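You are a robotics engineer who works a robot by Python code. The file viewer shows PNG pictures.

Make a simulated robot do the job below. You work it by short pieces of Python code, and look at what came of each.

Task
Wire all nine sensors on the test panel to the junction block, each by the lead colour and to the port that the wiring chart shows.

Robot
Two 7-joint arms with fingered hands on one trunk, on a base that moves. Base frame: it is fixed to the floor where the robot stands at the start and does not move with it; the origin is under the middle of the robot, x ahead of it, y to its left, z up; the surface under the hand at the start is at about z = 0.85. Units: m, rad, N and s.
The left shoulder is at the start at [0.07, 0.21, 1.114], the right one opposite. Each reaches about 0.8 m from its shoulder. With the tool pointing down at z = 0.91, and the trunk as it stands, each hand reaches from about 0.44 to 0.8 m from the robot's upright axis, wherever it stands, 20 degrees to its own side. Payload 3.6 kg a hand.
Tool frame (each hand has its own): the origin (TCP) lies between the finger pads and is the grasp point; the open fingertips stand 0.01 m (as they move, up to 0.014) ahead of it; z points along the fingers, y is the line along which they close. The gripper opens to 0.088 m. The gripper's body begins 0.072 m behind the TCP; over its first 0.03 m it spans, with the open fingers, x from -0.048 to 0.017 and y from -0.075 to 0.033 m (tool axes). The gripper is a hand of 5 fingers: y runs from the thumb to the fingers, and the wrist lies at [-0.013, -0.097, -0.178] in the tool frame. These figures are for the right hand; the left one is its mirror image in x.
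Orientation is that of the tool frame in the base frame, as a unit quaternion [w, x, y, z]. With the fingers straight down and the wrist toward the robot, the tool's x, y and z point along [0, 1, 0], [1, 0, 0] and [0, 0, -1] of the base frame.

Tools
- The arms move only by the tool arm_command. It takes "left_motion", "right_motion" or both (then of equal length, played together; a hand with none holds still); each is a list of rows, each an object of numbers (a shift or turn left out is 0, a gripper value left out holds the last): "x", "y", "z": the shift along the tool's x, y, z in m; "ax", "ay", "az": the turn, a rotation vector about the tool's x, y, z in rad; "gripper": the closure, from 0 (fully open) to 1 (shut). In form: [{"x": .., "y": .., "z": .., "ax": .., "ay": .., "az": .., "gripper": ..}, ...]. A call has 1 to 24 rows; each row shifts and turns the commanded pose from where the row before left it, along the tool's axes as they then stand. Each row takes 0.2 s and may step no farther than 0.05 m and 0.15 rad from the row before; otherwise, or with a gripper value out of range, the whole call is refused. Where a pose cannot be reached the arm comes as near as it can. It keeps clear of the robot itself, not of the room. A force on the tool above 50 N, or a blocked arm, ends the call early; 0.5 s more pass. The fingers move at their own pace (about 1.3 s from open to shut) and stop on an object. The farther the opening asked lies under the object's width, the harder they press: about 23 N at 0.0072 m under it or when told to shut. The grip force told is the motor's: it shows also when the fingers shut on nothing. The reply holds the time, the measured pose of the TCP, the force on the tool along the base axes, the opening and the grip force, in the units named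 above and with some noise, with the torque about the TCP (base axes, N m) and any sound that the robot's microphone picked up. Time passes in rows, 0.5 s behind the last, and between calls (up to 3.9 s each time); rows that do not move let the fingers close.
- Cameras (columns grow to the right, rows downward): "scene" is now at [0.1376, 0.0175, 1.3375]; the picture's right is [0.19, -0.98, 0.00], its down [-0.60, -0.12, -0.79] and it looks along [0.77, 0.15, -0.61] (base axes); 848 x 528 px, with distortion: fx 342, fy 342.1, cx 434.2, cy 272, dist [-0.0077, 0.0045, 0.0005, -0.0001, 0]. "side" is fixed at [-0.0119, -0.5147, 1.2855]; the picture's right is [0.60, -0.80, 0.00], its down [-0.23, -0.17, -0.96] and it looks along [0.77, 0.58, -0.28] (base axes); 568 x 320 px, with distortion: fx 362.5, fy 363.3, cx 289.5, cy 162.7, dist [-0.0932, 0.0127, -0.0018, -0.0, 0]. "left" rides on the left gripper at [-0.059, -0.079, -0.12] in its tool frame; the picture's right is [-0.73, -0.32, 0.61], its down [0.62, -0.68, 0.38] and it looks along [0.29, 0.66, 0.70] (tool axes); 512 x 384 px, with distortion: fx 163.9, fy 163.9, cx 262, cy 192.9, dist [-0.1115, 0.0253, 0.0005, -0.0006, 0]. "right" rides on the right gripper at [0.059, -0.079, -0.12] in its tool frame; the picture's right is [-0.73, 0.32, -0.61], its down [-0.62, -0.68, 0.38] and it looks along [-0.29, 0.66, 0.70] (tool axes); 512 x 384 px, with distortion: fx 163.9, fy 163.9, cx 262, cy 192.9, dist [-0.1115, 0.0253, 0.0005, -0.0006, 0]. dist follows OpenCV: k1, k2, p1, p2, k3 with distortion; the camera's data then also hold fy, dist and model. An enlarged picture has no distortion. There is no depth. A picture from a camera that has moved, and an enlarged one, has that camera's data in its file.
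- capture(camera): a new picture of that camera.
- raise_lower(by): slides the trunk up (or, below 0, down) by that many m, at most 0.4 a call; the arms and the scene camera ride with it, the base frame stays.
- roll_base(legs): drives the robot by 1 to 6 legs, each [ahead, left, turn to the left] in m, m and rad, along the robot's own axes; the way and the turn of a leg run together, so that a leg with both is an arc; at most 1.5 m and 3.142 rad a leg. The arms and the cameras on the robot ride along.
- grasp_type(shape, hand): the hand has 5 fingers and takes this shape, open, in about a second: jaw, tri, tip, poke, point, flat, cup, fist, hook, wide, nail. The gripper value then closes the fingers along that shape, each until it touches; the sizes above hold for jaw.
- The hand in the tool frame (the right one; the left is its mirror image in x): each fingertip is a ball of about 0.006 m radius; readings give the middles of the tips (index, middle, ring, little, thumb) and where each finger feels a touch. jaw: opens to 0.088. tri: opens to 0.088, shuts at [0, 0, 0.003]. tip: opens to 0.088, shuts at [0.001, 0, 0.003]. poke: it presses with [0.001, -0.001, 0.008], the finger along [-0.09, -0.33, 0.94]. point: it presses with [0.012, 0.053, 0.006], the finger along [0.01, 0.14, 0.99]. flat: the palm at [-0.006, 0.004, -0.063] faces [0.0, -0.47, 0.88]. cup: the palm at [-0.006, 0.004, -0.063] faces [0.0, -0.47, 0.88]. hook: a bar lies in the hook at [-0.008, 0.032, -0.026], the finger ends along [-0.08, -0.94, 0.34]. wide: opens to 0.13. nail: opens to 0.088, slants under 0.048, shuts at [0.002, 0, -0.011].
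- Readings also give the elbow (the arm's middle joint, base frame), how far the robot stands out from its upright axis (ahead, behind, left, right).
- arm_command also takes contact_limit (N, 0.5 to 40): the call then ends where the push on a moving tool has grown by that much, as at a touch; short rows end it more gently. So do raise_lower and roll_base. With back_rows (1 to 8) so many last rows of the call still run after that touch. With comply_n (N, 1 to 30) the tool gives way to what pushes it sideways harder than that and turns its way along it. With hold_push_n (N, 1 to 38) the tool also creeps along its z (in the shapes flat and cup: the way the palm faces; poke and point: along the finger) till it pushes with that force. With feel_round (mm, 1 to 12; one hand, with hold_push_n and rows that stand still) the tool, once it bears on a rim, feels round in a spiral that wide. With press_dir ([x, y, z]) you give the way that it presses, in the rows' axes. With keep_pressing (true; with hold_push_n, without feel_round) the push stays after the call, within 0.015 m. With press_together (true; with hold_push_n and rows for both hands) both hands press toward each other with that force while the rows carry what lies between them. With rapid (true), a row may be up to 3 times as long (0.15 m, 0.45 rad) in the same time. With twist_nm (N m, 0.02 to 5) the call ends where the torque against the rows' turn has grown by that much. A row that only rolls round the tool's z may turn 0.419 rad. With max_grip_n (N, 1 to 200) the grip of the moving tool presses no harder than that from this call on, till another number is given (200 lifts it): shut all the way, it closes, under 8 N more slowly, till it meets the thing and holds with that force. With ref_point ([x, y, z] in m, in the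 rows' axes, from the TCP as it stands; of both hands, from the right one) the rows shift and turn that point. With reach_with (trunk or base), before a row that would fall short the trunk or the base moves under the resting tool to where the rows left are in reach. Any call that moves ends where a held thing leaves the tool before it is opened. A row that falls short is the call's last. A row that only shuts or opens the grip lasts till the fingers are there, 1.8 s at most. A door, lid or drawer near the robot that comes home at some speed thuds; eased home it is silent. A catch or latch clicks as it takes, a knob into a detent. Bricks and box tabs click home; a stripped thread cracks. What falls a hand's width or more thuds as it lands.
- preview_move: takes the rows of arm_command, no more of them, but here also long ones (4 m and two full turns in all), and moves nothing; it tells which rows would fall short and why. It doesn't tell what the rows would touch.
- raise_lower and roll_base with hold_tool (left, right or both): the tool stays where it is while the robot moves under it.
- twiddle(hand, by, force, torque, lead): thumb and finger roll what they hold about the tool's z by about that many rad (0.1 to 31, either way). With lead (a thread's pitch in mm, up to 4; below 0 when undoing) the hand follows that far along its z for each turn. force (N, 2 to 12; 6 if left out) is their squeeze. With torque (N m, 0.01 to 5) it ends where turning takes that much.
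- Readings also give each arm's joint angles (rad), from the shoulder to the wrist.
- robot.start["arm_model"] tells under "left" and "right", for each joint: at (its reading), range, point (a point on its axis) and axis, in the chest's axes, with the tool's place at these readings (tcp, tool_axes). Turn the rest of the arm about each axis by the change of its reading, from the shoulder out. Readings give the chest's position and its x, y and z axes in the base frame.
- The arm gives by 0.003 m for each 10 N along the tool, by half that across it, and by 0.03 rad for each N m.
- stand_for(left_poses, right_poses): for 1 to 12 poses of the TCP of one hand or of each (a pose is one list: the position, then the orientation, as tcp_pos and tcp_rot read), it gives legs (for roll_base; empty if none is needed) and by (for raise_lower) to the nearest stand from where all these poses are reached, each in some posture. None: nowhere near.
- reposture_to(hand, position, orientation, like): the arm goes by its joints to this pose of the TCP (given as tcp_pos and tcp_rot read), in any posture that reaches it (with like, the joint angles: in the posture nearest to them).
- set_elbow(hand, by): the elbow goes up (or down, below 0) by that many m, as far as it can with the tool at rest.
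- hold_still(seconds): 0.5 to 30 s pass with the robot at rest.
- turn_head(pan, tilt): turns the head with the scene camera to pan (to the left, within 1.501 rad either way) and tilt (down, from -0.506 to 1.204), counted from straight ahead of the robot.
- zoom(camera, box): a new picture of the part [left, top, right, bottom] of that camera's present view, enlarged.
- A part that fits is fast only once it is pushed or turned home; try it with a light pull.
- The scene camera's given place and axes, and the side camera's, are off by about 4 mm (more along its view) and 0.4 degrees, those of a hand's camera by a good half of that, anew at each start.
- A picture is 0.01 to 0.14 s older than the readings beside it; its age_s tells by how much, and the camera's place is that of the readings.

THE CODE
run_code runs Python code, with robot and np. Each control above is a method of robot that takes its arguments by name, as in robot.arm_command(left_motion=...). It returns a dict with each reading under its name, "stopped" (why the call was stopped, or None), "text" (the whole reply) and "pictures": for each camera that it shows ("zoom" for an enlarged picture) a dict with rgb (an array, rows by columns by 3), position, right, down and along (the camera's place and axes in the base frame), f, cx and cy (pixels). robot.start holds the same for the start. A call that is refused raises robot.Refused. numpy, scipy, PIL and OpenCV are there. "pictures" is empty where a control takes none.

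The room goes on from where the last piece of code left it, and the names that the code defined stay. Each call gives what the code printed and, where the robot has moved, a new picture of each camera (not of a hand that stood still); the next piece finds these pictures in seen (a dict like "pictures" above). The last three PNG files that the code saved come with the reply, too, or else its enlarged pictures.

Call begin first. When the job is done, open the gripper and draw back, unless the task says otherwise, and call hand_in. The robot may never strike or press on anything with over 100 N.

Request:
begin()

```text
The code runs in /workdir/runs/start0.
time_s: 0.0
left_tcp_pos: [0.3917, 0.3181, 1.2801]
left_tcp_rot: [0.0, 0.707, 0.707, -0.001]
left_force: [-0.4, -0.1, 0.2]
left_wrist_torque: [-0.01, -0.02, 0.01]
left_width: 0.0877
left_gripper_force: 0.1
left_shape: jaw
left_fingertips: [[-0.0049, 0.0486, 0.0024], [0.0087, 0.0499, 0.0032], [0.023, 0.0497, -0.0003], [0.0367, 0.0485, -0.0161], [0.0005, -0.0499, 0.0014]]
left_joint angles: [0.176, 2.258, 0.511, 1.754, 2.157, -1.41, 0.469]
left_elbow: [0.0589, 0.4343, 1.3243]
right_tcp_pos: [0.398, -0.0983, 1.2868]
right_tcp_rot: [-0.001, 0.707, 0.707, 0.0]
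right_force: [0.1, -0.9, 0.0]
right_wrist_torque: [-0.01, 0.0, 0.01]
right_width: 0.0881
right_gripper_force: 0.0
right_shape: jaw
right_fingertips: [[0.0047, 0.0493, 0.0015], [-0.0092, 0.05, 0.003], [-0.0233, 0.0501, 0.0004], [-0.0359, 0.0477, -0.0159], [0.0004, -0.0503, 0.0014]]
right_joint angles: [2.936, 0.529, -2.07, 1.735, 2.162, -1.41, 1.0]
right_elbow: [0.1378, -0.3433, 1.3809]
trunk travel left (down, up): [-0.65, 0.29]
robot x, y, heading: [0.0002, -0.0026, 0.001]
stands out: [0.463, 0.267, 0.517, 0.416]
chest position: [0.0015, 0.0009, 1.1138]
chest axes: [[1.0, 0.0, -0.0014], [0.0, 1.0, -0.0007], [0.0014, 0.0007, 1.0]]
head pan, tilt: [0.19, 0.66]
at 0 s; pictures: scene, right, left, side
```

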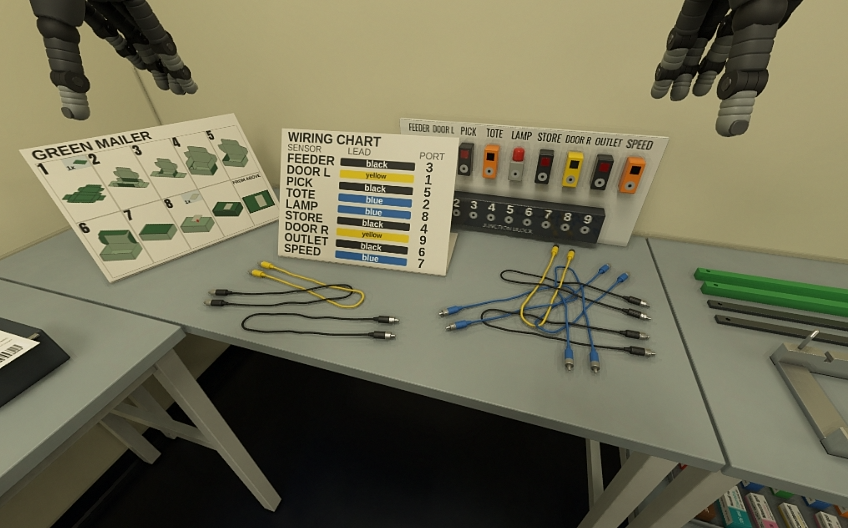

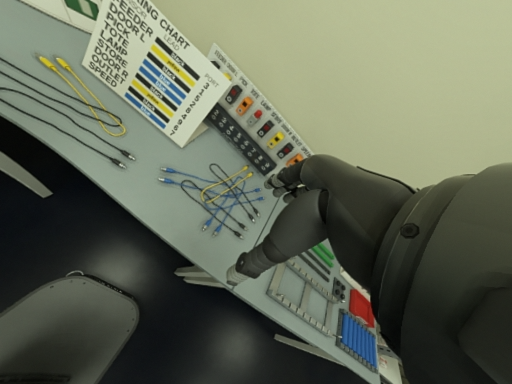

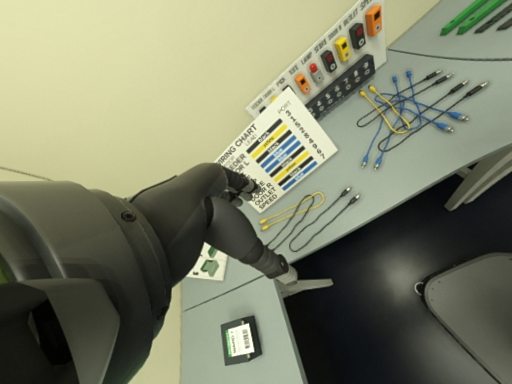

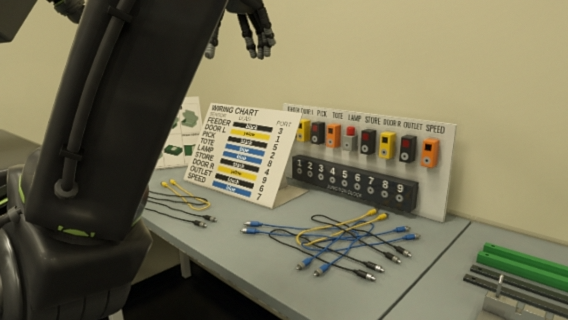

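```python
import numpy as np, cv2, os
from PIL import Image
def save(p,name):
    Image.fromarray(np.asarray(p['rgb']).astype(np.uint8)).save(name)
print(robot.start.keys())
print(robot.start['arm_model'])
r=robot.zoom(camera='scene',box=[270,115,470,285]); save(r['pictures']['zoom'],'z1.png')
print({k:v for k,v in r['pictures']['zoom'].items() if k!='rgb'}, r['pictures']['zoom']['rgb'].shape)
r=robot.zoom(camera='scene',box=[440,110,680,260]); save(r['pictures']['zoom'],'z2.png')
r=robot.zoom(camera='scene',box=[430,235,670,385]); save(r['pictures']['zoom'],'z3.png')
print({k:v for k,v in robot.start['pictures']['scene'].items() if k!='rgb'})
```

```text
dict_keys(['stopped', 'text', 'time_s', 'left_tcp_pos', 'left_tcp_rot', 'left_force', 'left_wrist_torque', 'left_width', 'left_gripper_force', 'left_shape', 'left_fingertips', 'left_joint angles', 'left_elbow', 'right_tcp_pos', 'right_tcp_rot', 'right_force', 'right_wrist_torque', 'right_width', 'right_gripper_force', 'right_shape', 'right_fingertips', 'right_joint angles', 'right_elbow', 'trunk travel left (down, up)', 'robot x, y, heading', 'stands out', 'chest position', 'chest axes', 'head pan, tilt', 'pictures', 'arm_model'])
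{'left': {'at': [0.17698, 2.25793, 0.51121, 1.75406, 2.15688, -1.41092, 0.46897], 'range': [[-1.15192, 2.96706], [-0.40143, 2.56563], [-2.56563, 2.56563], [0.03491, 2.51327], [-2.86234, 2.86234], [-1.41372, 1.41372], [-3.00197, 3.00197]], 'point': [[0.0684, 0.1416, 0.0003], [0.0684, 0.2095, 0.0004], [0.0581, 0.2806, 0.0579], [0.057, 0.4375, 0.2074], [0.1324, 0.4164, 0.2657], [0.2905, 0.328, 0.3457], [0.3236, 0.328, 0.3018]], 'axis': [[0.0, -1.0, -0.0007], [0.9841, -0.0001, 0.1774], [0.1125, -0.7726, -0.6248], [0.6011, 0.5536, -0.5764], [-0.7985, 0.4463, -0.404], [-0.3605, -0.8919, -0.273], [-0.6031, -0.0003, 0.7977]], 'slides': [False, False, False, False, False, False, False], 'tcp': [0.3876, 0.3154, 0.168], 'tool_axes': [[0.0, 1.0, 0.0004], [1.0, 0.0, 0.0016], [0.0016, 0.0004, -1.0]]}, 'right': {'at': [2.93634, 0.52901, -2.06979, 1.73468, 2.16229, -1.4104, 0.99955], 'range': [[-1.15192, 2.96706], [-0.40143, 2.56563], [-2.56563, 2.56563], [0.03491, 2.51327], [-2.86234, 2.86234], [-1.41372, 1.41372], [-3.00197, 3.00197]], 'point': [[0.0684, -0.1431, 0.0001], [0.0684, -0.2111, 0.0001], [0.0845, -0.2576, 0.0779], [0.1383, -0.344, 0.2692], [0.1947, -0.2776, 0.3132], [0.2981, -0.1132, 0.3519], [0.3313, -0.1131, 0.308]], 'axis': [[0.0, -1.0, -0.0007], [0.9793, 0.0001, -0.2025], [0.1748, -0.5053, 0.8451], [-0.811, 0.4128, 0.4146], [0.5223, 0.8301, 0.1952], [0.6711, -0.5413, 0.5066], [0.6029, 0.0007, -0.7978]], 'slides': [False, False, False, False, False, False, False], 'tcp': [0.3952, -0.1004, 0.1742], 'tool_axes': [[0.0002, 1.0, 0.0011], [1.0, -0.0002, 0.0013], [0.0013, 0.0011, -1.0]]}}
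{'position': array([0.1376, 0.0175, 1.3375]), 'right': array([ 1.893e-01, -9.819e-01,  4.000e-04]), 'down': array([-0.6033, -0.1166, -0.789 ]), 'along': array([ 0.7748,  0.1491, -0.6144]), 'f': 1056.9, 'cx': 622.9, 'cy': 486.6, 'age_s': 0.104} (527, 848, 3)
{'position': array([0.1376, 0.0175, 1.3375]), 'right': array([ 1.893e-01, -9.819e-01,  4.000e-04]), 'down': array([-0.6033, -0.1166, -0.789 ]), 'along': array([ 0.7748,  0.1491, -0.6144]), 'f': 342.0, 'cx': 434.2, 'cy': 272.0, 'fy': 342.1, 'dist': array([-0.0077,  0.0045,  0.0005, -0.0001,  0.    ]), 'model': 'radial', 'age_s': 0.104}
at 0 s; pictures: z1.png, z2.png, z3.png
```

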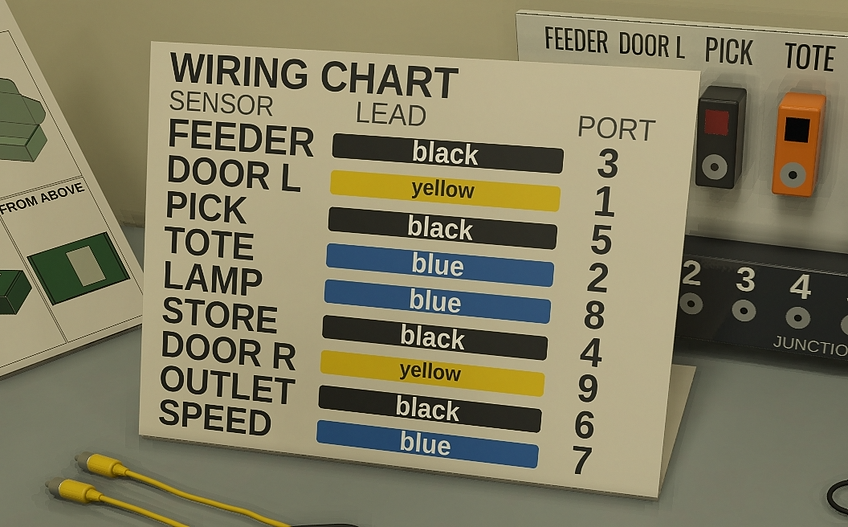

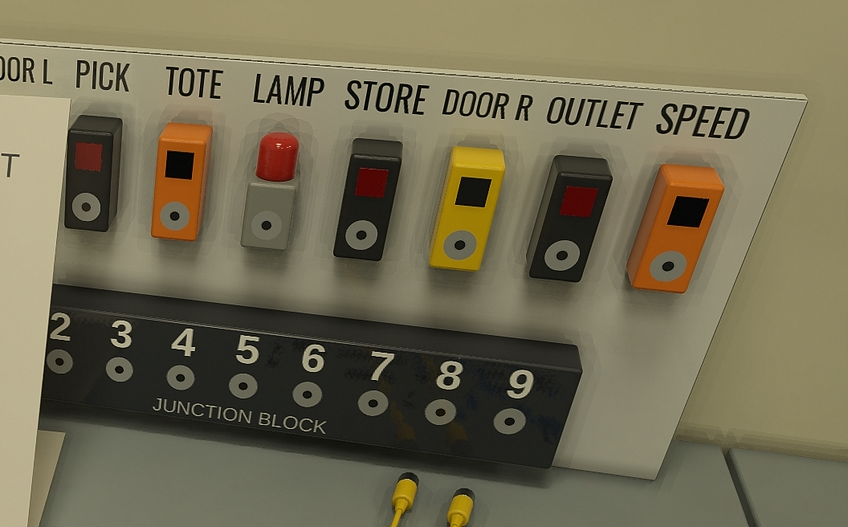

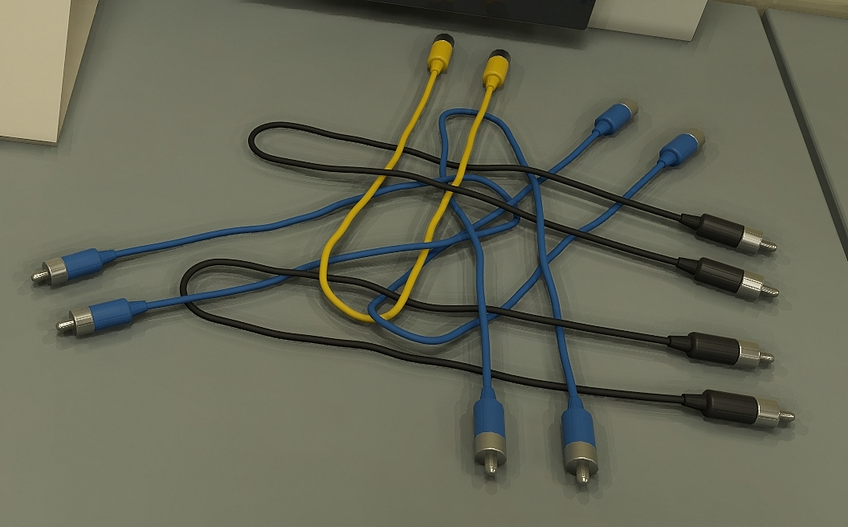

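```python
r=robot.zoom(camera='scene',box=[190,250,410,350]); save(r['pictures']['zoom'],'z1.png')
r=robot.zoom(camera='side',box=[270,95,470,225]); save(r['pictures']['zoom'],'z2.png')
r=robot.zoom(camera='scene',box=[550,290,670,380]); save(r['pictures']['zoom'],'z3.png')
print([m for m in dir(robot) if not m.startswith('_')])
```

```text
['Refused', 'start']
at 0 s; pictures: z1.png, z2.png, z3.png
```

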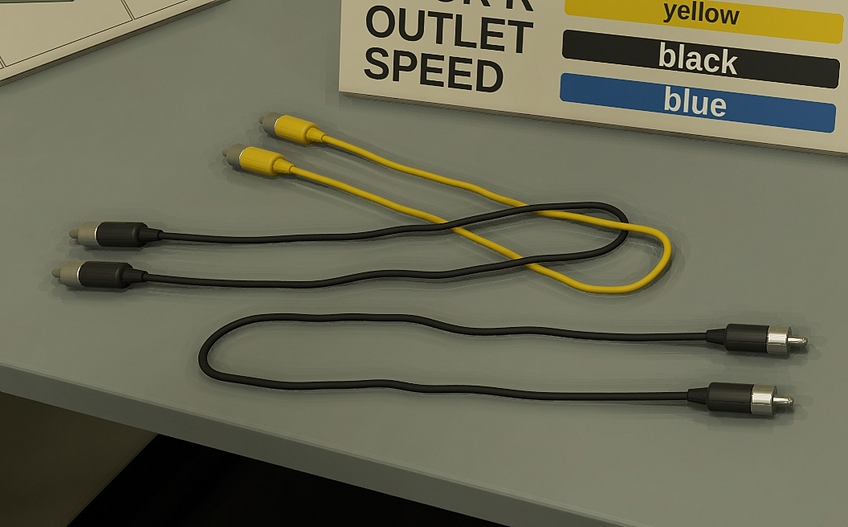

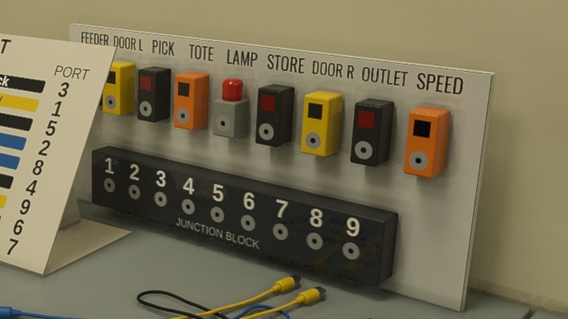

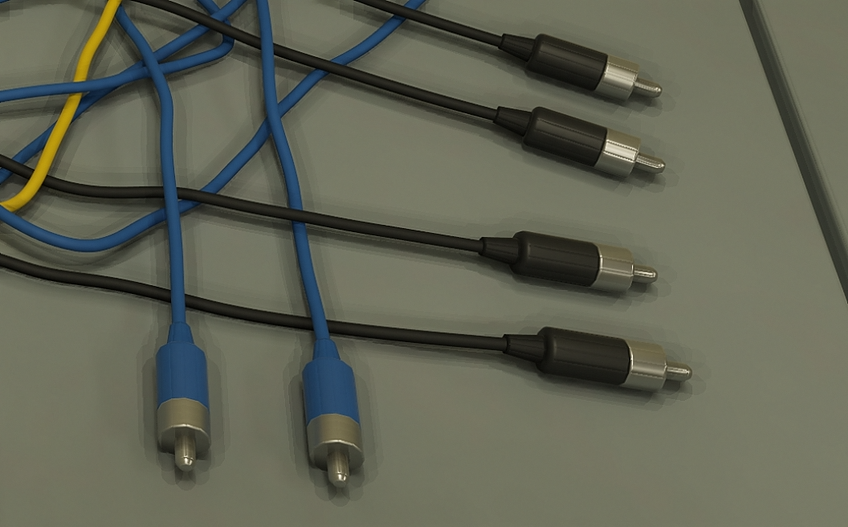

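```python
from scipy.spatial.transform import Rotation as Rot
from scipy.optimize import least_squares
np.set_printoptions(precision=4,suppress=True,linewidth=160)
def camR(p):
    R=np.array([p['right'],p['down'],p['along']],float)
    u,s,vt=np.linalg.svd(R); return u@vt
def Kof(p):
    return np.array([[p['f'],0,p['cx']],[0,p.get('fy',p['f']),p['cy']],[0,0,1.]])
def ray(p,uv):
    d=p.get('dist',None)
    if d is None: n=np.array([(uv[0]-p['cx'])/p['f'],(uv[1]-p['cy'])/p.get('fy',p['f'])])
    else: n=cv2.undistortPointsIter(np.array([[uv]],float),Kof(p),np.array(d,float),None,None,(3,100,1e-9))[0,0]
    v=camR(p).T@np.array([n[0],n[1],1]); return np.array(p['position'],float),v/np.linalg.norm(v)
def proj(p,X):
    X=np.atleast_2d(np.array(X,float)); Xc=(X-np.array(p['position']))@camR(p).T
    d=p.get('dist',np.zeros(5))
    uv,_=cv2.projectPoints(Xc,np.zeros(3),np.zeros(3),Kof(p),np.array(d,float))
    return uv[:,0,:]
def onz(p,uv,z):
    o,v=ray(p,uv); return o+v*(z-o[2])/v[2]
def onplane(p,uv,P,n):
    o,v=ray(p,uv); return o+v*np.dot(P-o,n)/np.dot(v,n)
def tri(obs):
    A=np.zeros((3,3));b=np.zeros(3);rs=[]
    for p,uv in obs:
        o,v=ray(p,uv);M=np.eye(3)-np.outer(v,v);A+=M;b+=M@o;rs.append((o,M))
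    X=np.linalg.solve(A,b); return X,[float(np.linalg.norm(M@(X-o))) for o,M in rs]
def Z(cam,box,name=None):
    p=robot.zoom(camera=cam,box=[int(round(b)) for b in box])['pictures']['zoom']
    if name: save(p,name)
    return p
zs=Z('scene',[440,110,680,260]); zd=Z('side',[270,95,470,225])
print({k:v for k,v in zd.items() if k!='rgb'})
S={'PICK':((86,207),(146,109)),'TOTE':((175,216),(184,116)),'LAMP':((266,226),(224,123)),'STORE':((361,235),(267,132)),'DOORR':((460,245),(313,141)),'OUTLET':((562,255),(363,151)),'SPEED':((668,266),(418,160)),
'2':((59,362),(134,193)),'3':((119,370),(161,200)),'4':((180,377),(188,207)),'5':((243,386),(217,215)),'6':((307,394),(248,223)),'7':((373,403),(280,232)),'8':((441,412),(314,241)),'9':((510,421),(351,251)),
'TR':((806,96),(494,72)),'BR':((654,479),(463,311))}
for k,(a,b) in S.items(): print(k,*tri([(zs,a),(zd,b)]))
P0=robot.start['pictures']
for k,a,b in [('chartTR',(459,139),(302,113)),('chartBR',(446,275),(273,207)),('chartTL',(282,128),(211,103)),('chartBL',(278,255),(184,179)),('foot',(458,233),(308,190)),('blue1',(569,370),(297,268)),('blue2',(596,372),(314,276)),('blk',(654,354),(375,279))]:
    print(k,*tri([(P0['scene'],a),(P0['side'],b)]))
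```

```text
{'position': array([-0.0119, -0.5147,  1.2855]), 'right': array([ 0.6021, -0.7984,  0.    ]), 'down': array([-0.2264, -0.1707, -0.959 ]), 'along': array([ 0.7656,  0.5774, -0.2836]), 'f': 868.0, 'cx': 85.3, 'cy': 165.5, 'age_s': 0.105}
PICK [0.935  0.0988 1.0303] [0.0005827810666828387, 0.000582781066682969]
TOTE [0.9307 0.0379 1.0302] [0.0005956403253769856, 0.0005956403253769215]
LAMP [ 0.925  -0.0226  1.0305] [0.0010169164043374549, 0.0010169164043372378]
STORE [ 0.9199 -0.0833  1.0302] [0.00014786965083018252, 0.0001478696508300926]
DOORR [ 0.9127 -0.1442  1.0308] [0.0002712146489844969, 0.00027121464898434666]
OUTLET [ 0.9068 -0.2048  1.0309] [0.0008377062890476384, 0.0008377062890473905]
SPEED [ 0.9006 -0.2656  1.0319] [0.00020468661192223916, 0.00020468661192245556]
2 [0.9302 0.1122 0.9122] [2.5881493373088188e-05, 2.5881493373268352e-05]
3 [0.9277 0.0672 0.9117] [0.00020554051573914888, 0.0002055405157393877]
4 [0.9228 0.0224 0.9129] [0.00013017420379980303, 0.00013017420379960866]
5 [ 0.9179 -0.0228  0.913 ] [0.00010107020750277697, 0.00010107020750299721]
6 [ 0.9148 -0.0678  0.913 ] [6.670531837059687e-05, 6.670531837041177e-05]
7 [ 0.9098 -0.1129  0.9133] [0.0003084534120485364, 0.0003084534120484186]
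8 [ 0.9044 -0.1581  0.9141] [0.0003455731087835723, 0.0003455731087836318]
9 [ 0.9017 -0.2034  0.9136] [0.00038927038620243076, 0.00038927038620205796]
TR [ 0.9394 -0.3198  1.1256] [0.00010507197672458727, 0.00010507197672429771]
BR [ 0.9358 -0.3217  0.8596] [0.0004188615478478913, 0.00041886154784790563]
chartTR [0.8714 0.1054 1.1192] [0.0018325165699733569, 0.00183251656997348]
chartBR [0.728  0.1039 0.8666] [0.001439284514603487, 0.0014392845146035112]
chartTL [0.8717 0.5114 1.1199] [0.0010604114840600096, 0.0010604114840599805]
chartBL [0.7257 0.5112 0.8676] [0.0009002601524445745, 0.0009002601524447928]
foot [0.9059 0.1019 0.8669] [0.0002887073247578532, 0.0002887073247578986]
blue1 [ 0.5172 -0.1351  0.8661] [0.00011199412791925253, 0.00011199412791929375]
blue2 [ 0.5196 -0.1773  0.8647] [0.002285981086717928, 0.0022859810867180068]
blk [ 0.5777 -0.2821  0.8662] [0.0006865802586395771, 0.0006865802586394666]
at 0 s; pictures: 008_zoom.png, 009_zoom.png
```

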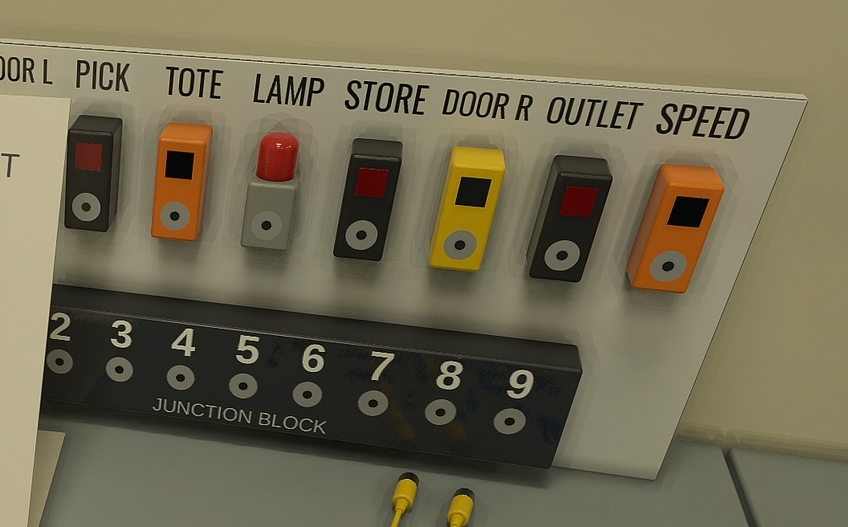

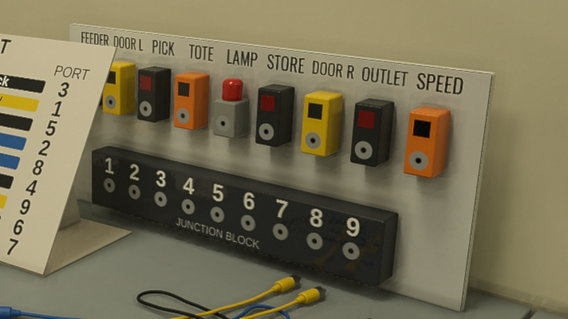

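```python
sc=P0['scene']
for k,uv in [('tbl front R',(724,464)),('tbl front L',(186,327)),('back R',(647,238)),('left tbl corner',(184,329)),('left tbl near',(0,487)),('left back',(0,281)),('mailer BL',(110,280)),('mailer BR',(279,232)),('blkA1',(385,319)),('blkA2',(381,335)),('blkA loop',(243,322)),('blkB1',(218,292)),('blkB2',(214,302)),('blkB loop',(353,290)),('yA1',(267,264)),('yA2',(257,273)),('yA loop',(364,297)),('yB1',(555,249)),('yB2',(571,254)),('yB loop',(533,326)),('bl1',(452,310)),('bl2',(461,325)),('bl3',(604,268)),('bl4',(622,278)),('bl5',(569,355)),('bl6',(594,357)),('k1',(634,300)),('k2',(634,314)),('k3',(633,334)),('k4',(638,350)),('green',(695,273)),('saw',(770,358))]:
    print(k,onz(sc,uv,0.862))
Z('side',[170,90,330,220],'z1.png')
Z('right',[70,0,310,180],'z2.png')
Z('left',[190,0,430,220],'z3.png')
```

```text
tbl front R [ 0.4057 -0.3201  0.862 ]
tbl front L [0.4838 0.5591 0.862 ]
back R [ 0.9841 -0.3838  0.862 ]
left tbl corner [0.4787 0.559  0.862 ]
left tbl near [0.2054 0.5831 0.862 ]
left back [0.5262 1.0606 0.862 ]
mailer BL [0.574  0.8289 0.862 ]
mailer BR [0.8292 0.5721 0.862 ]
blkA1 [0.5748 0.198  0.862 ]
blkA2 [0.5345 0.193  0.862 ]
blkA loop [0.5157 0.4617 0.862 ]
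blkB1 [0.5835 0.5676 0.862 ]
blkB2 [0.5546 0.5546 0.862 ]
blkB loop [0.6436 0.2902 0.862 ]
yA1 [0.6931 0.5222 0.862 ]
yA2 [0.6578 0.525  0.862 ]
yA loop [0.627  0.2596 0.862 ]
yB1 [ 0.8853 -0.1437  0.862 ]
yB2 [ 0.8703 -0.1802  0.862 ]
yB loop [ 0.6101 -0.0811  0.862 ]
bl1 [0.6237 0.0751 0.862 ]
bl2 [0.587  0.0524 0.862 ]
bl3 [ 0.8263 -0.2481  0.862 ]
bl4 [ 0.7952 -0.2803  0.862 ]
bl5 [ 0.5524 -0.1399  0.862 ]
bl6 [ 0.5561 -0.1817  0.862 ]
k1 [ 0.7234 -0.2875  0.862 ]
k2 [ 0.6802 -0.2768  0.862 ]
k3 [ 0.6246 -0.2613  0.862 ]
k4 [ 0.5866 -0.2603  0.862 ]
green [ 0.846  -0.4473  0.862 ]
saw [ 0.6112 -0.4784  0.862 ]
at 0 s; pictures: z1.png, z2.png, z3.png
```

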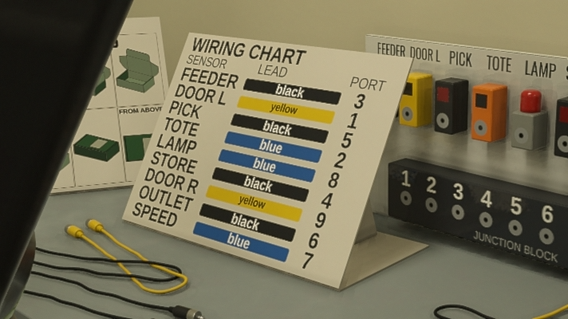

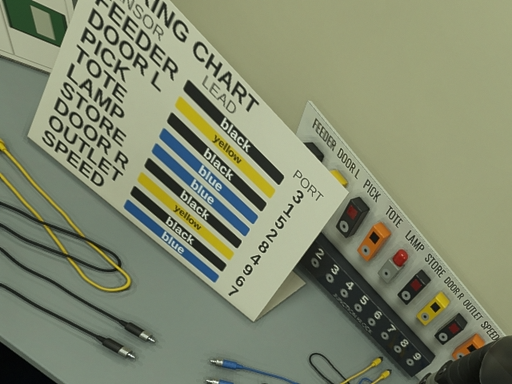

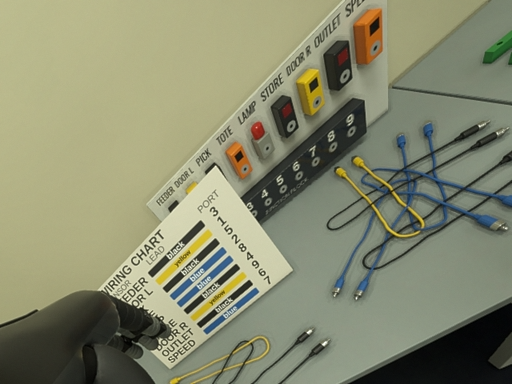

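```python
import time,datetime
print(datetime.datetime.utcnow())
r=robot.turn_head(pan=0.95,tilt=0.75); print(r['text'])
pL=robot.capture(camera='scene')['pictures']['scene']; save(pL,'z1.png')
r=robot.turn_head(pan=-0.7,tilt=0.75)
pR=robot.capture(camera='scene')['pictures']['scene']; save(pR,'z2.png')
r=robot.turn_head(pan=0,tilt=1.2)
pD=robot.capture(camera='scene')['pictures']['scene']; save(pD,'z3.png')
r=robot.turn_head(pan=0,tilt=0.6)
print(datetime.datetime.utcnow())
```

```text
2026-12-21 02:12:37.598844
time_s: 1.5
left_tcp_pos: [0.3932, 0.3167, 1.2804]
left_tcp_rot: [0.0, 0.707, 0.707, -0.001]
left_force: [-0.9, 0.3, -0.7]
left_wrist_torque: [0.01, -0.02, 0.01]
left_width: 0.0877
left_gripper_force: 0.1
left_shape: jaw
left_fingertips: [[-0.0049, 0.0486, 0.0024], [0.0087, 0.0499, 0.0032], [0.023, 0.0497, -0.0003], [0.0367, 0.0485, -0.0161], [0.0005, -0.0499, 0.0014]]
left_joint angles: [0.175, 2.26, 0.513, 1.751, 2.159, -1.41, 0.468]
left_elbow: [0.0576, 0.4386, 1.3228]
right_tcp_pos: [0.398, -0.0982, 1.2869]
right_tcp_rot: [-0.001, 0.707, 0.707, -0.001]
right_force: [0.2, -0.4, 0.4]
right_wrist_torque: [-0.01, -0.03, -0.01]
right_width: 0.0881
right_gripper_force: 0.1
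right_shape: jaw
right_fingertips: [[0.0047, 0.0493, 0.0015], [-0.0092, 0.05, 0.003], [-0.0233, 0.0501, 0.0004], [-0.0359, 0.0477, -0.0159], [0.0004, -0.0503, 0.0014]]
right_joint angles: [2.936, 0.529, -2.068, 1.733, 2.162, -1.412, 0.998]
right_elbow: [0.1378, -0.3433, 1.3809]
trunk travel left (down, up): [-0.65, 0.29]
robot x, y, heading: [0.0002, -0.0026, 0.001]
stands out: [0.463, 0.267, 0.517, 0.416]
chest position: [0.0014, 0.0009, 1.1138]
chest axes: [[1.0, 0.0, -0.0014], [0.0, 1.0, -0.0007], [0.0014, 0.0007, 1.0]]
head pan, tilt: [0.948, 0.752]
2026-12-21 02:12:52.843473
at 6 s; pictures: scene, side, z1.png, z2.png, z3.png
```

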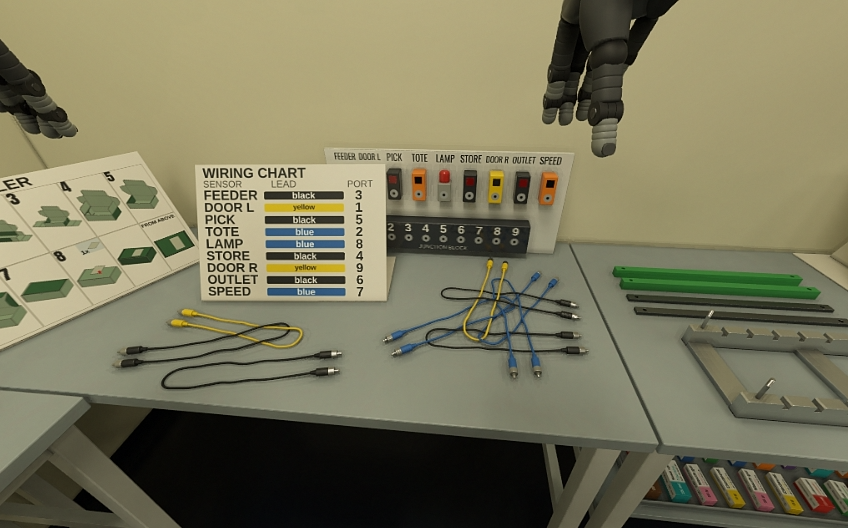

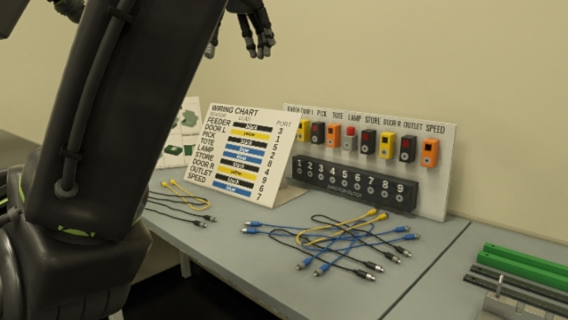

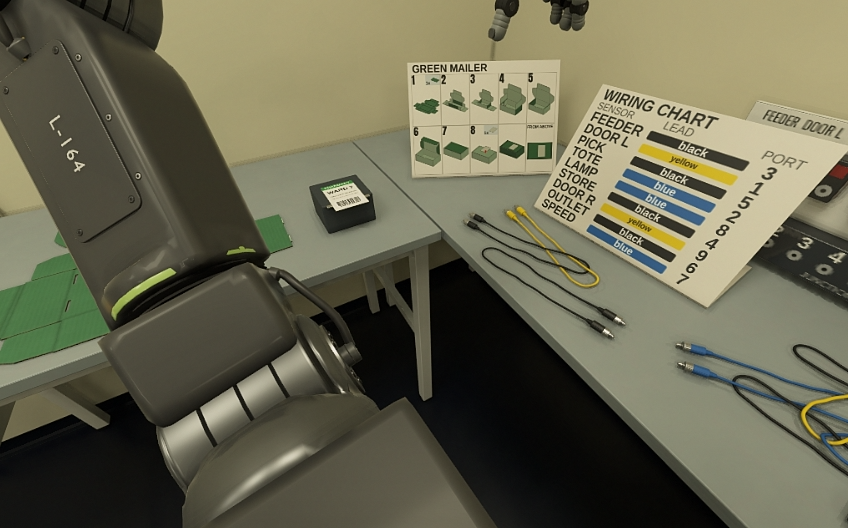

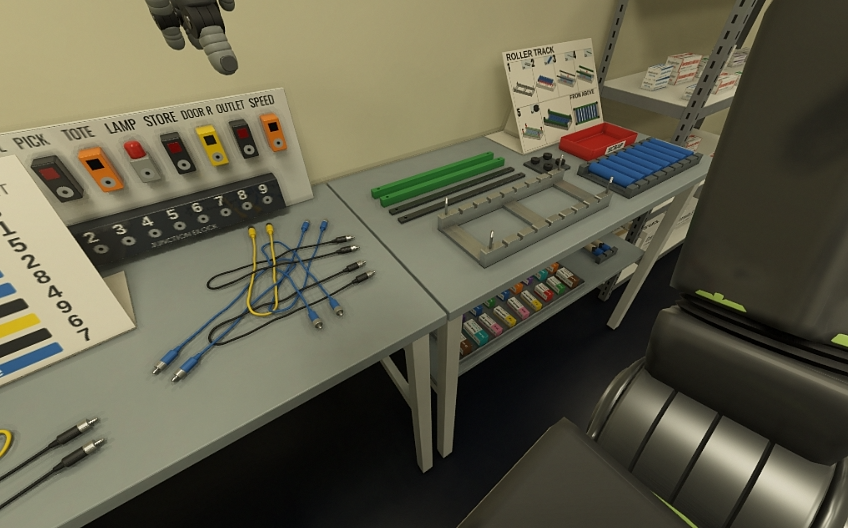

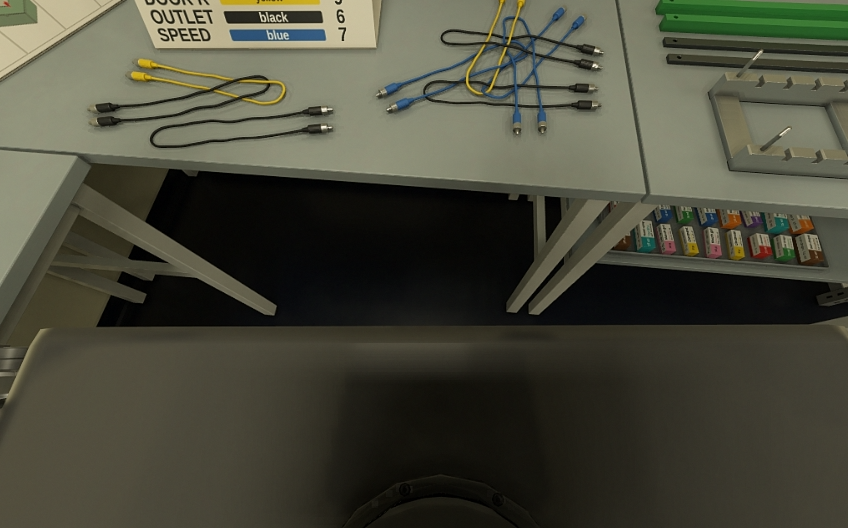

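```python
AM=robot.start['arm_model']
ST={}
def upd(r):
    for k,v in r.items():
        if k not in('pictures','text'): ST[k]=v
    return r
def q2R(q): return Rot.from_quat([q[1],q[2],q[3],q[0]]).as_matrix()
def R2q(R):
    q=Rot.from_matrix(R).as_quat(); return [float(q[3]),float(q[0]),float(q[1]),float(q[2])]
def pose(h): return np.array(ST[h+'_tcp_pos'],float),q2R(ST[h+'_tcp_rot'])
def chest(): return np.array(ST['chest position'],float),np.array(ST['chest axes'],float).T
def rodr(a,t):
    a=np.asarray(a,float);a=a/np.linalg.norm(a);K=np.array([[0,-a[2],a[1]],[a[2],0,-a[0]],[-a[1],a[0],0]])
    return np.eye(3)+np.sin(t)*K+(1-np.cos(t))*K@K
def fk(h,q,ch=None,full=False):
    m=AM[h];R=np.eye(3);t=np.zeros(3);pts=[];axs=[]
    for i in range(7):
        p=np.array(m['point'][i]);a=np.array(m['axis'][i])
        pts.append(R@p+t);axs.append(R@a)
        Ri=rodr(a,q[i]-m['at'][i]); t=R@(p-Ri@p)+t; R=R@Ri
    P=R@np.array(m['tcp'])+t; RR=R@np.array(m['tool_axes']).T
    c,Rc=ch if ch is not None else chest()
    if full: return Rc@P+c,Rc@RR,np.array(pts)@Rc.T+c,np.array(axs)@Rc.T
    return Rc@P+c,Rc@RR
def ik(h,P,R,q0,ch=None,it=80,margin=0.05):
    lo,hi=np.array(AM[h]['range']).T; lo=lo+margin;hi=hi-margin
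    q=np.clip(np.array(q0,float),lo,hi)
    for _ in range(it):
        p,r,pts,axs=fk(h,q,ch,True)
        e=np.r_[P-p,0.3*Rot.from_matrix(R@r.T).as_rotvec()]
        if np.linalg.norm(e)<2e-4: break
        J=np.vstack([np.cross(axs,p-pts).T,0.3*axs.T])
        act=np.ones(7,bool)
        for k in range(3):
            Ja=J*act
            dq=Ja.T@np.linalg.solve(Ja@Ja.T+1e-3*np.eye(6),e)
            bad=((q<=lo+1e-9)&(dq<0))|((q>=hi-1e-9)&(dq>0))
            if not bad.any():break
            act&=~bad
        n=np.abs(dq).max()
        if n>0.4:dq*=0.4/n
        q=np.clip(q+dq,lo,hi)
    return q,float(np.linalg.norm(e))
def brief(r,h=None):
    s='t=%.1f stopped=%s'%(r.get('time_s',-1),r.get('stopped'))
    for k in (['left','right'] if h is None else [h]):
        s+='\n %s pos %s F %s T %s w %.4f g %.1f q %s elb %s'%(k,np.array(ST[k+'_tcp_pos']),ST[k+'_force'],ST[k+'_wrist_torque'],ST[k+'_width'],ST[k+'_gripper_force'],np.round(ST[k+'_joint angles'],2),np.round(ST[k+'_elbow'],2))
    known=('time_s','left_','right_','trunk travel','robot x','stands out','chest ','head pan')
    ex=[l for l in r['text'].split('\n') if not l.startswith(known)]
    if ex: s+='\n EX: '+' | '.join(ex)
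    print(s)
def mkrows(p0,R0,way,step=0.04,astep=0.12):
    rows=[];p,R=p0,R0
    for (p1,R1) in way:
        p1=np.array(p1,float); R1=R if R1 is None else R1
        rv=Rot.from_matrix(R.T@R1).as_rotvec()
        n=max(1,int(np.ceil(np.linalg.norm(p1-p)/step-1e-9)),int(np.ceil(np.linalg.norm(rv)/astep-1e-9)))
        dp=(p1-p)/n; dR=Rot.from_rotvec(rv/n).as_matrix()
        for i in range(n):
            d=R.T@dp; a=rv/n
            rows.append(dict(x=float(d[0]),y=float(d[1]),z=float(d[2]),ax=float(a[0]),ay=float(a[1]),az=float(a[2])))
            R=R@dR
        p=p1;R=R1
    return rows
def cmd(h,rows,**kw):
    r=upd(robot.arm_command(**{h+'_motion':rows},**kw)); return r
def go(h,way,step=0.04,astep=0.12,quiet=False,grip=None,**kw):
    p,R=pose(h); rows=mkrows(p,R,way,step,astep)
    if grip is not None: rows[0]['gripper']=float(grip)
    for i in range(0,len(rows),24):
        r=cmd(h,rows[i:i+24],**kw)
        if r['stopped']: break
    if not quiet or r['stopped']: brief(r,h)
    return r
def cap(c): 
    r=robot.capture(camera=c); return r['pictures'][c]
r=upd(robot.hold_still(seconds=0.5))
for h in('left','right'): print(fk(h,ST[h+'_joint angles'])[0],pose(h)[0])
for z in (0.2,0.3,0.4):
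    print(z,[np.round(onz(P0['left'],uv,z)[:2],2) for uv in [(424,292),(445,268),(490,255),(450,340),(500,380)]],[np.round(onz(P0['right'],uv,z)[:2],2) for uv in [(80,276),(130,295),(138,320),(20,300),(100,378)]])
print(robot.stand_for(right_poses=[[0.88,-0.1,0.913]+R2q(np.array([[.707,0,.707],[0,-1,0],[.707,0,-.707]]).T)]))
```

```text
[0.3893 0.3167 1.2813] [0.391  0.3173 1.2805]
[ 0.3967 -0.0993  1.2882] [ 0.3979 -0.0982  1.2869]
0.2 [array([0.19, 0.19]), array([0.23, 0.03]), array([ 0.21, -0.13]), array([0.02, 0.24]), array([-0.07,  0.21])] [array([0.22, 0.15]), array([ 0.24, -0.1 ]), array([ 0.16, -0.21]), array([0.1 , 0.23]), array([-0.05, -0.22])]
0.3 [array([0.2 , 0.19]), array([0.24, 0.05]), array([ 0.22, -0.1 ]), array([0.04, 0.24]), array([-0.04,  0.22])] [array([0.23, 0.13]), array([ 0.24, -0.09]), array([ 0.17, -0.2 ]), array([0.11, 0.21]), array([-0.02, -0.2 ])]
0.4 [array([0.21, 0.2 ]), array([0.25, 0.07]), array([ 0.23, -0.07]), array([0.07, 0.25]), array([-0.01,  0.22])] [array([0.23, 0.12]), array([ 0.25, -0.09]), array([ 0.18, -0.18]), array([0.13, 0.19]), array([ 0.01, -0.19])]
{'stopped': None, 'text': 'legs: [[0.225, 0.15, 0.0]]\nby: 0.0', 'legs': [[0.225, 0.15, 0.0]], 'by': 0.0, 'pictures': {}}
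at 7 s; pictures: scene, side
```

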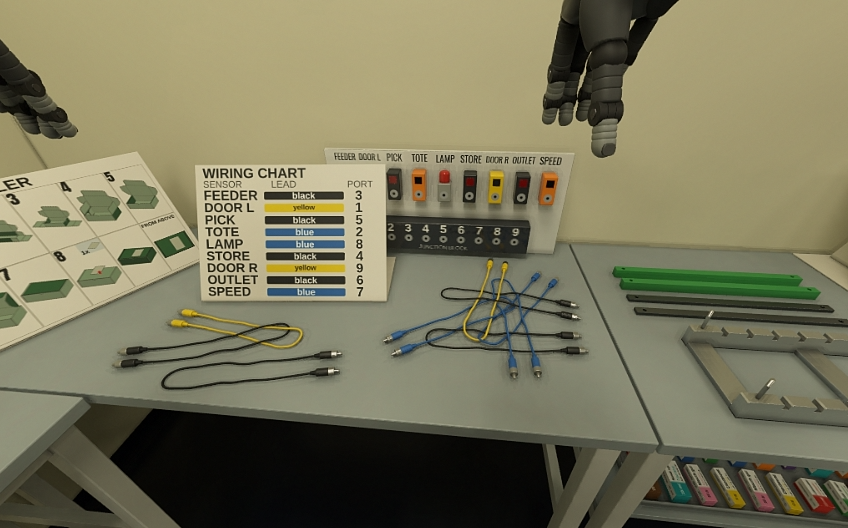

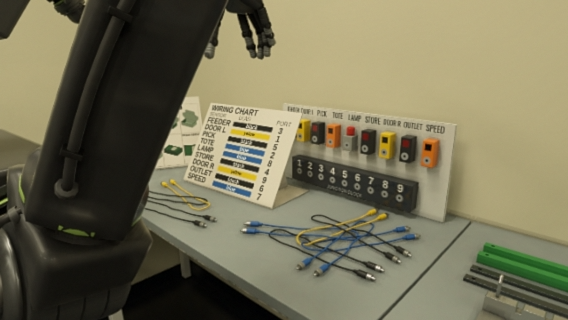

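```python
for k,uv in [('disp fl',(327,232)),('disp fr',(376,217)),('disp br top',(362,178)),('seam back',(352,141)),('seam front',(441,234)),('left back',(0,218)),('green mailer blank',(293,246)),('gm2',(283,215)),('mailer BL',(411,178)),('mailer BR',(555,170)),('chartBL',(533,207)),('chartBR',(706,307))]:
    print(k,onz(pL,uv,0.86))
rng=np.random.default_rng(0)
def chest_at(x,y,dz=0,yaw=0): return np.array([x,y,1.114+dz]),rodr([0,0,1],yaw)
def margin(h,q):
    lo,hi=np.array(AM[h]['range']).T; return float(np.min(np.minimum(q-lo,hi-q)))
def iks(h,P,R,ch=None,n=12,seeds=(),mg=0.05):
    lo,hi=np.array(AM[h]['range']).T; out=[]
    for q0 in list(seeds)+[rng.uniform(lo,hi) for _ in range(n)]:
        q,e=ik(h,P,R,q0,ch,it=50,margin=mg)
        if e<1e-3: out.append(q)
    return out
def Ryz(y,z):
    y=np.array(y,float);z=np.array(z,float);z/=np.linalg.norm(z);y=y-z*(y@z);y/=np.linalg.norm(y)
    return np.array([np.cross(y,z),y,z]).T
nb=np.array([0.869,0,-0.495]);dn=np.array([-0.495,0,-0.869])
Pc=np.array([0.871,0.308,1.12])+dn*0.025
for h,sg in(('left',-1),('right',1)):
  for a in (0,30,45):
    R=Ryz(nb,np.cos(np.radians(a))*dn+np.sin(np.radians(a))*np.array([0,sg,0]))
    for bx,by in((0.17,0.1),(0.22,0.1),(0.22,0.25)):
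        res=[]
        for dz in(0,0.1,0.2,0.28):
            s=iks(h,Pc,R,chest_at(bx,by,dz),n=6); res.append(len(s))
        print(h,a,bx,by,res)
```

```text
disp fl [0.2709 0.7286 0.86  ]
disp fr [0.3916 0.7165 0.86  ]
disp br top [0.4537 0.9132 0.86  ]
seam back [0.5455 1.1686 0.86  ]
seam front [0.4788 0.5695 0.86  ]
left back [-0.3487  1.2455  0.86  ]
green mailer blank [0.1902 0.7239 0.86  ]
gm2 [0.2111 0.8576 0.86  ]
mailer BL [0.5667 0.8315 0.86  ]
mailer BR [0.9382 0.625  0.86  ]
chartBL [0.7342 0.5249 0.86  ]
chartBR [0.7388 0.1127 0.86  ]
left 0 0.17 0.1 [0, 0, 0, 0]
left 0 0.22 0.1 [0, 4, 2, 3]
left 0 0.22 0.25 [0, 0, 1, 3]
left 30 0.17 0.1 [0, 0, 0, 0]
left 30 0.22 0.1 [0, 3, 4, 3]
left 30 0.22 0.25 [2, 2, 2, 2]
left 45 0.17 0.1 [0, 0, 0, 0]
left 45 0.22 0.1 [1, 2, 4, 2]
left 45 0.22 0.25 [1, 2, 4, 1]
right 0 0.17 0.1 [0, 0, 0, 0]
right 0 0.22 0.1 [0, 0, 0, 0]
right 0 0.22 0.25 [0, 0, 0, 0]
right 30 0.17 0.1 [0, 0, 0, 0]
right 30 0.22 0.1 [0, 0, 0, 0]
right 30 0.22 0.25 [0, 4, 0, 0]
right 45 0.17 0.1 [0, 0, 0, 0]
right 45 0.22 0.1 [0, 0, 0, 0]
right 45 0.22 0.25 [3, 4, 2, 4]
at 7 s; pictures: none, as the robot has not moved
```

```python
ims=[]
for sh in('tri','tip'):
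    r=upd(robot.grasp_type(shape=sh,hand='right')); print(sh,'open',ST['right_fingertips'],ST['right_width'])
    r=cmd('right',[{'gripper':0.8}]+[{}]*3); print(sh,'0.8',ST['right_fingertips'],ST['right_width'])
    a=Z('scene',[500,0,740,170]); b=cap('right'); c=Z('left',[400,0,512,150])
    ims.append(np.hstack([cv2.resize(a['rgb'],(618,384)),b['rgb']]))
Image.fromarray(np.vstack(ims)).save('z1.png')
print(r['text'])
```

```text
tri open [[0.0065, 0.0492, 0.0016], [-0.0068, 0.0496, 0.0034], [-0.0207, -0.0054, -0.0427], [-0.0308, -0.0076, -0.047], [0.0004, -0.0503, 0.0014]] 0.0863
tri 0.8 [[0.0065, 0.014, 0.0043], [-0.0071, 0.0148, 0.0027], [-0.0211, -0.0055, -0.0459], [-0.0305, -0.0068, -0.0522], [0.0006, -0.0148, 0.002]] 0.017
tip open [[-0.0004, 0.0472, 0.0016], [-0.0069, -0.0037, -0.0363], [-0.0211, -0.0055, -0.0459], [-0.0305, -0.0068, -0.0522], [-0.0001, -0.049, 0.0018]] 0.0822
tip 0.8 [[0.0001, 0.0153, 0.004], [-0.0065, -0.0033, -0.0403], [-0.0211, -0.0055, -0.0459], [-0.0305, -0.0068, -0.0522], [0.0002, -0.0152, 0.0027]] 0.0164
time_s: 13.7
left_tcp_pos: [0.391, 0.3173, 1.2805]
left_tcp_rot: [0.0, 0.707, 0.707, -0.001]
left_force: [0.4, 0.2, 0.4]
left_mean force: [0.09, -0.07, 0.0]
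left_wrist_torque: [-0.02, 0.03, 0.01]
left_width: 0.0877
left_gripper_force: 0.0
left_shape: jaw
left_fingertips: [[-0.0049, 0.0486, 0.0024], [0.0087, 0.0499, 0.0032], [0.023, 0.0497, -0.0003], [0.0367, 0.0485, -0.0161], [0.0005, -0.0499, 0.0014]]
left_joint angles: [0.176, 2.258, 0.511, 1.751, 2.159, -1.412, 0.468]
left_elbow: [0.0594, 0.4366, 1.3205]
right_tcp_pos: [0.3982, -0.0999, 1.2875]
right_tcp_rot: [-0.001, 0.707, 0.707, -0.001]
right_force: [-0.3, -0.9, 0.2]
right_mean force: [-0.15, -0.05, 0.13]
right_wrist_torque: [0.02, 0.0, 0.0]
right_width: 0.0164
right_gripper_force: 0.0
right_shape: tip
right_fingertips: [[0.0001, 0.0153, 0.004], [-0.0065, -0.0033, -0.0403], [-0.0211, -0.0055, -0.0459], [-0.0305, -0.0068, -0.0522], [0.0002, -0.0152, 0.0027]]
right_joint angles: [2.937, 0.534, -2.068, 1.738, 2.162, -1.414, 1.0]
right_elbow: [0.1411, -0.3427, 1.3829]
right joints allow a turn about the tool's z of: [0.0, -1.396]
trunk travel left (down, up): [-0.65, 0.29]
robot x, y, heading: [0.0002, -0.0026, 0.001]
stands out: [0.455, 0.267, 0.517, 0.417]
chest position: [0.0014, 0.0009, 1.1138]
chest axes: [[1.0, 0.0, -0.0014], [0.0, 1.0, -0.0007], [0.0014, 0.0007, 1.0]]
head pan, tilt: [-0.002, 0.6]
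at 14 s; pictures: scene, right, side, z1.png
```

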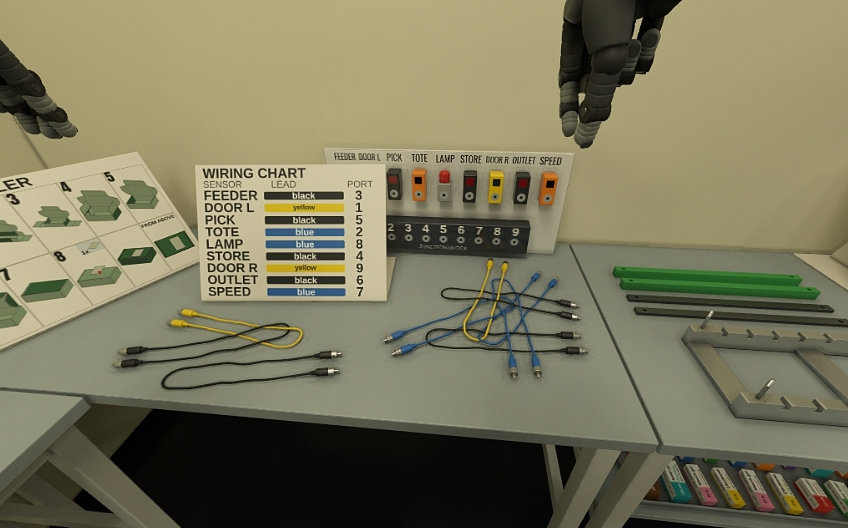

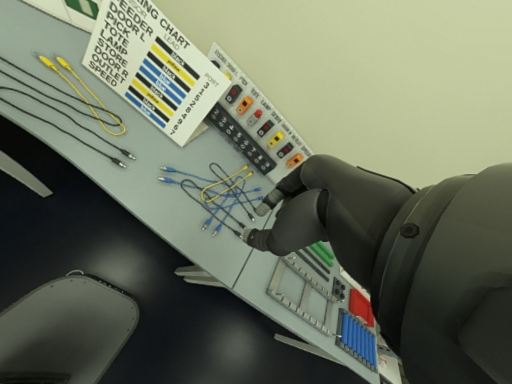

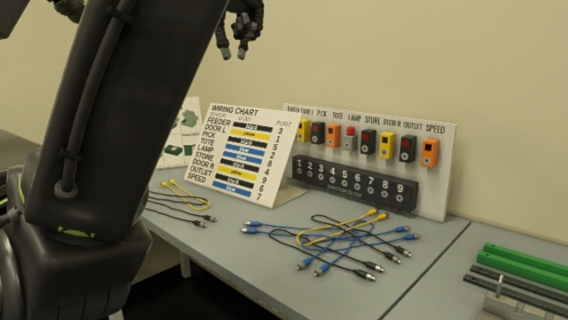

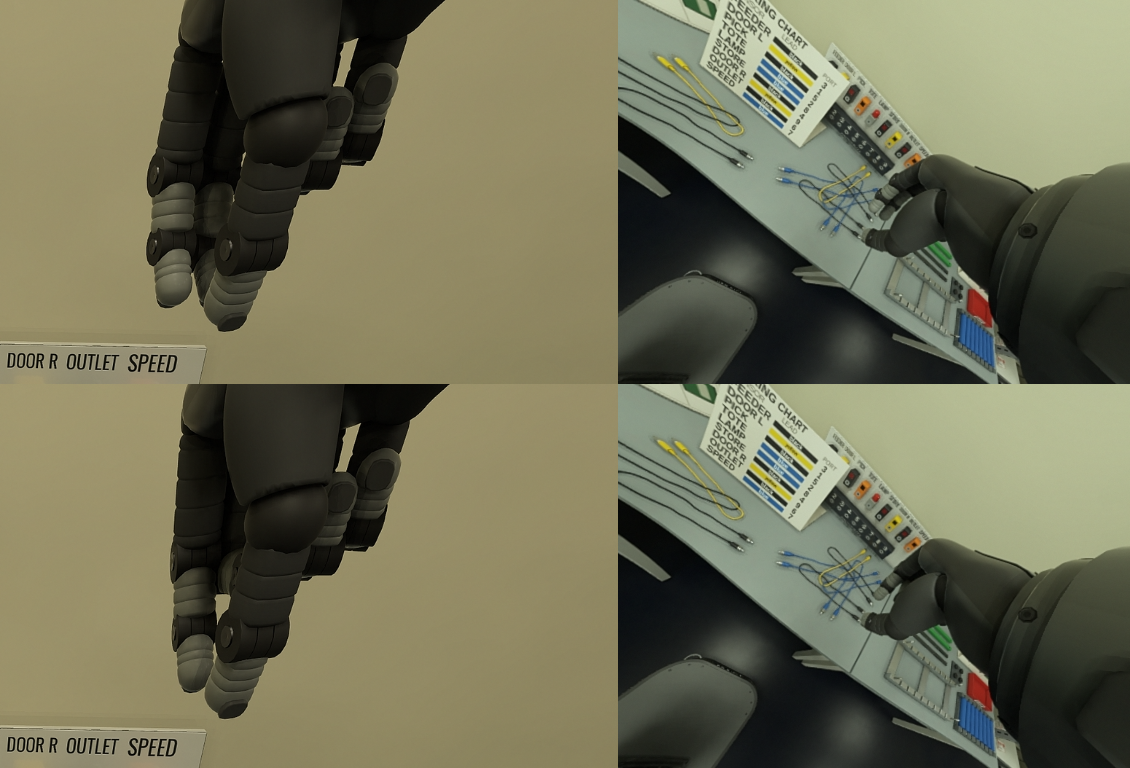

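```python
ZZ=np.array([0,0,1.])
def Rgrasp(h,a,th,rho=0):
    a=np.array(a,float);a/=np.linalg.norm(a);u=ZZ-a*a[2];u/=np.linalg.norm(u);th=np.radians(th)
    z=np.sin(th)*a-np.cos(th)*u; x=np.cos(th)*a+np.sin(th)*u
    if h=='left':x=-x;rho=-rho
    return rodr(a,np.radians(rho))@np.array([x,np.cross(z,x),z]).T
def yawv(d): return np.array([np.cos(np.radians(d)),np.sin(np.radians(d)),0])
N=yawv(-5.4)
def best(h,P,R,ch,n=6):
    s=iks(h,P,R,ch,n=n,mg=0.12)
    return len(s)
t0=time.time()
for nm,P in(('FEEDER',[0.923,0.222,1.03]),('p1',[0.912,0.159,0.913]),('p9',[0.878,-0.2,0.913]),('SPEED',[0.877,-0.263,1.03])):
    for bx,by in((0.2,0.0),(0.2,0.15),(0.2,0.28)):
        print(nm,bx,by,{rho:[best('right',np.array(P),Rgrasp('right',N,32,rho),chest_at(bx,by,dz),4) for dz in(-0.1,0,0.1)] for rho in(30,60,90)})
print(time.time()-t0)
```

```text
FEEDER 0.2 0.0 {30: [0, 0, 0], 60: [0, 0, 0], 90: [0, 0, 0]}
FEEDER 0.2 0.15 {30: [0, 0, 0], 60: [0, 1, 0], 90: [0, 0, 3]}
FEEDER 0.2 0.28 {30: [0, 0, 0], 60: [1, 1, 2], 90: [1, 1, 1]}
p1 0.2 0.0 {30: [0, 0, 0], 60: [0, 0, 0], 90: [1, 1, 0]}
p1 0.2 0.15 {30: [1, 1, 0], 60: [4, 1, 3], 90: [1, 0, 3]}
p1 0.2 0.28 {30: [0, 0, 0], 60: [1, 2, 1], 90: [1, 2, 2]}
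p9 0.2 0.0 {30: [0, 1, 0], 60: [0, 1, 0], 90: [1, 3, 3]}
p9 0.2 0.15 {30: [2, 1, 1], 60: [3, 1, 2], 90: [2, 1, 2]}
p9 0.2 0.28 {30: [3, 2, 2], 60: [0, 3, 0], 90: [0, 0, 0]}
SPEED 0.2 0.0 {30: [1, 0, 0], 60: [3, 3, 3], 90: [1, 4, 1]}
SPEED 0.2 0.15 {30: [0, 4, 2], 60: [0, 3, 2], 90: [0, 1, 1]}
SPEED 0.2 0.28 {30: [0, 2, 2], 60: [0, 0, 0], 90: [0, 0, 0]}
27.287370920181274
at 14 s; pictures: none, as the robot has not moved
```

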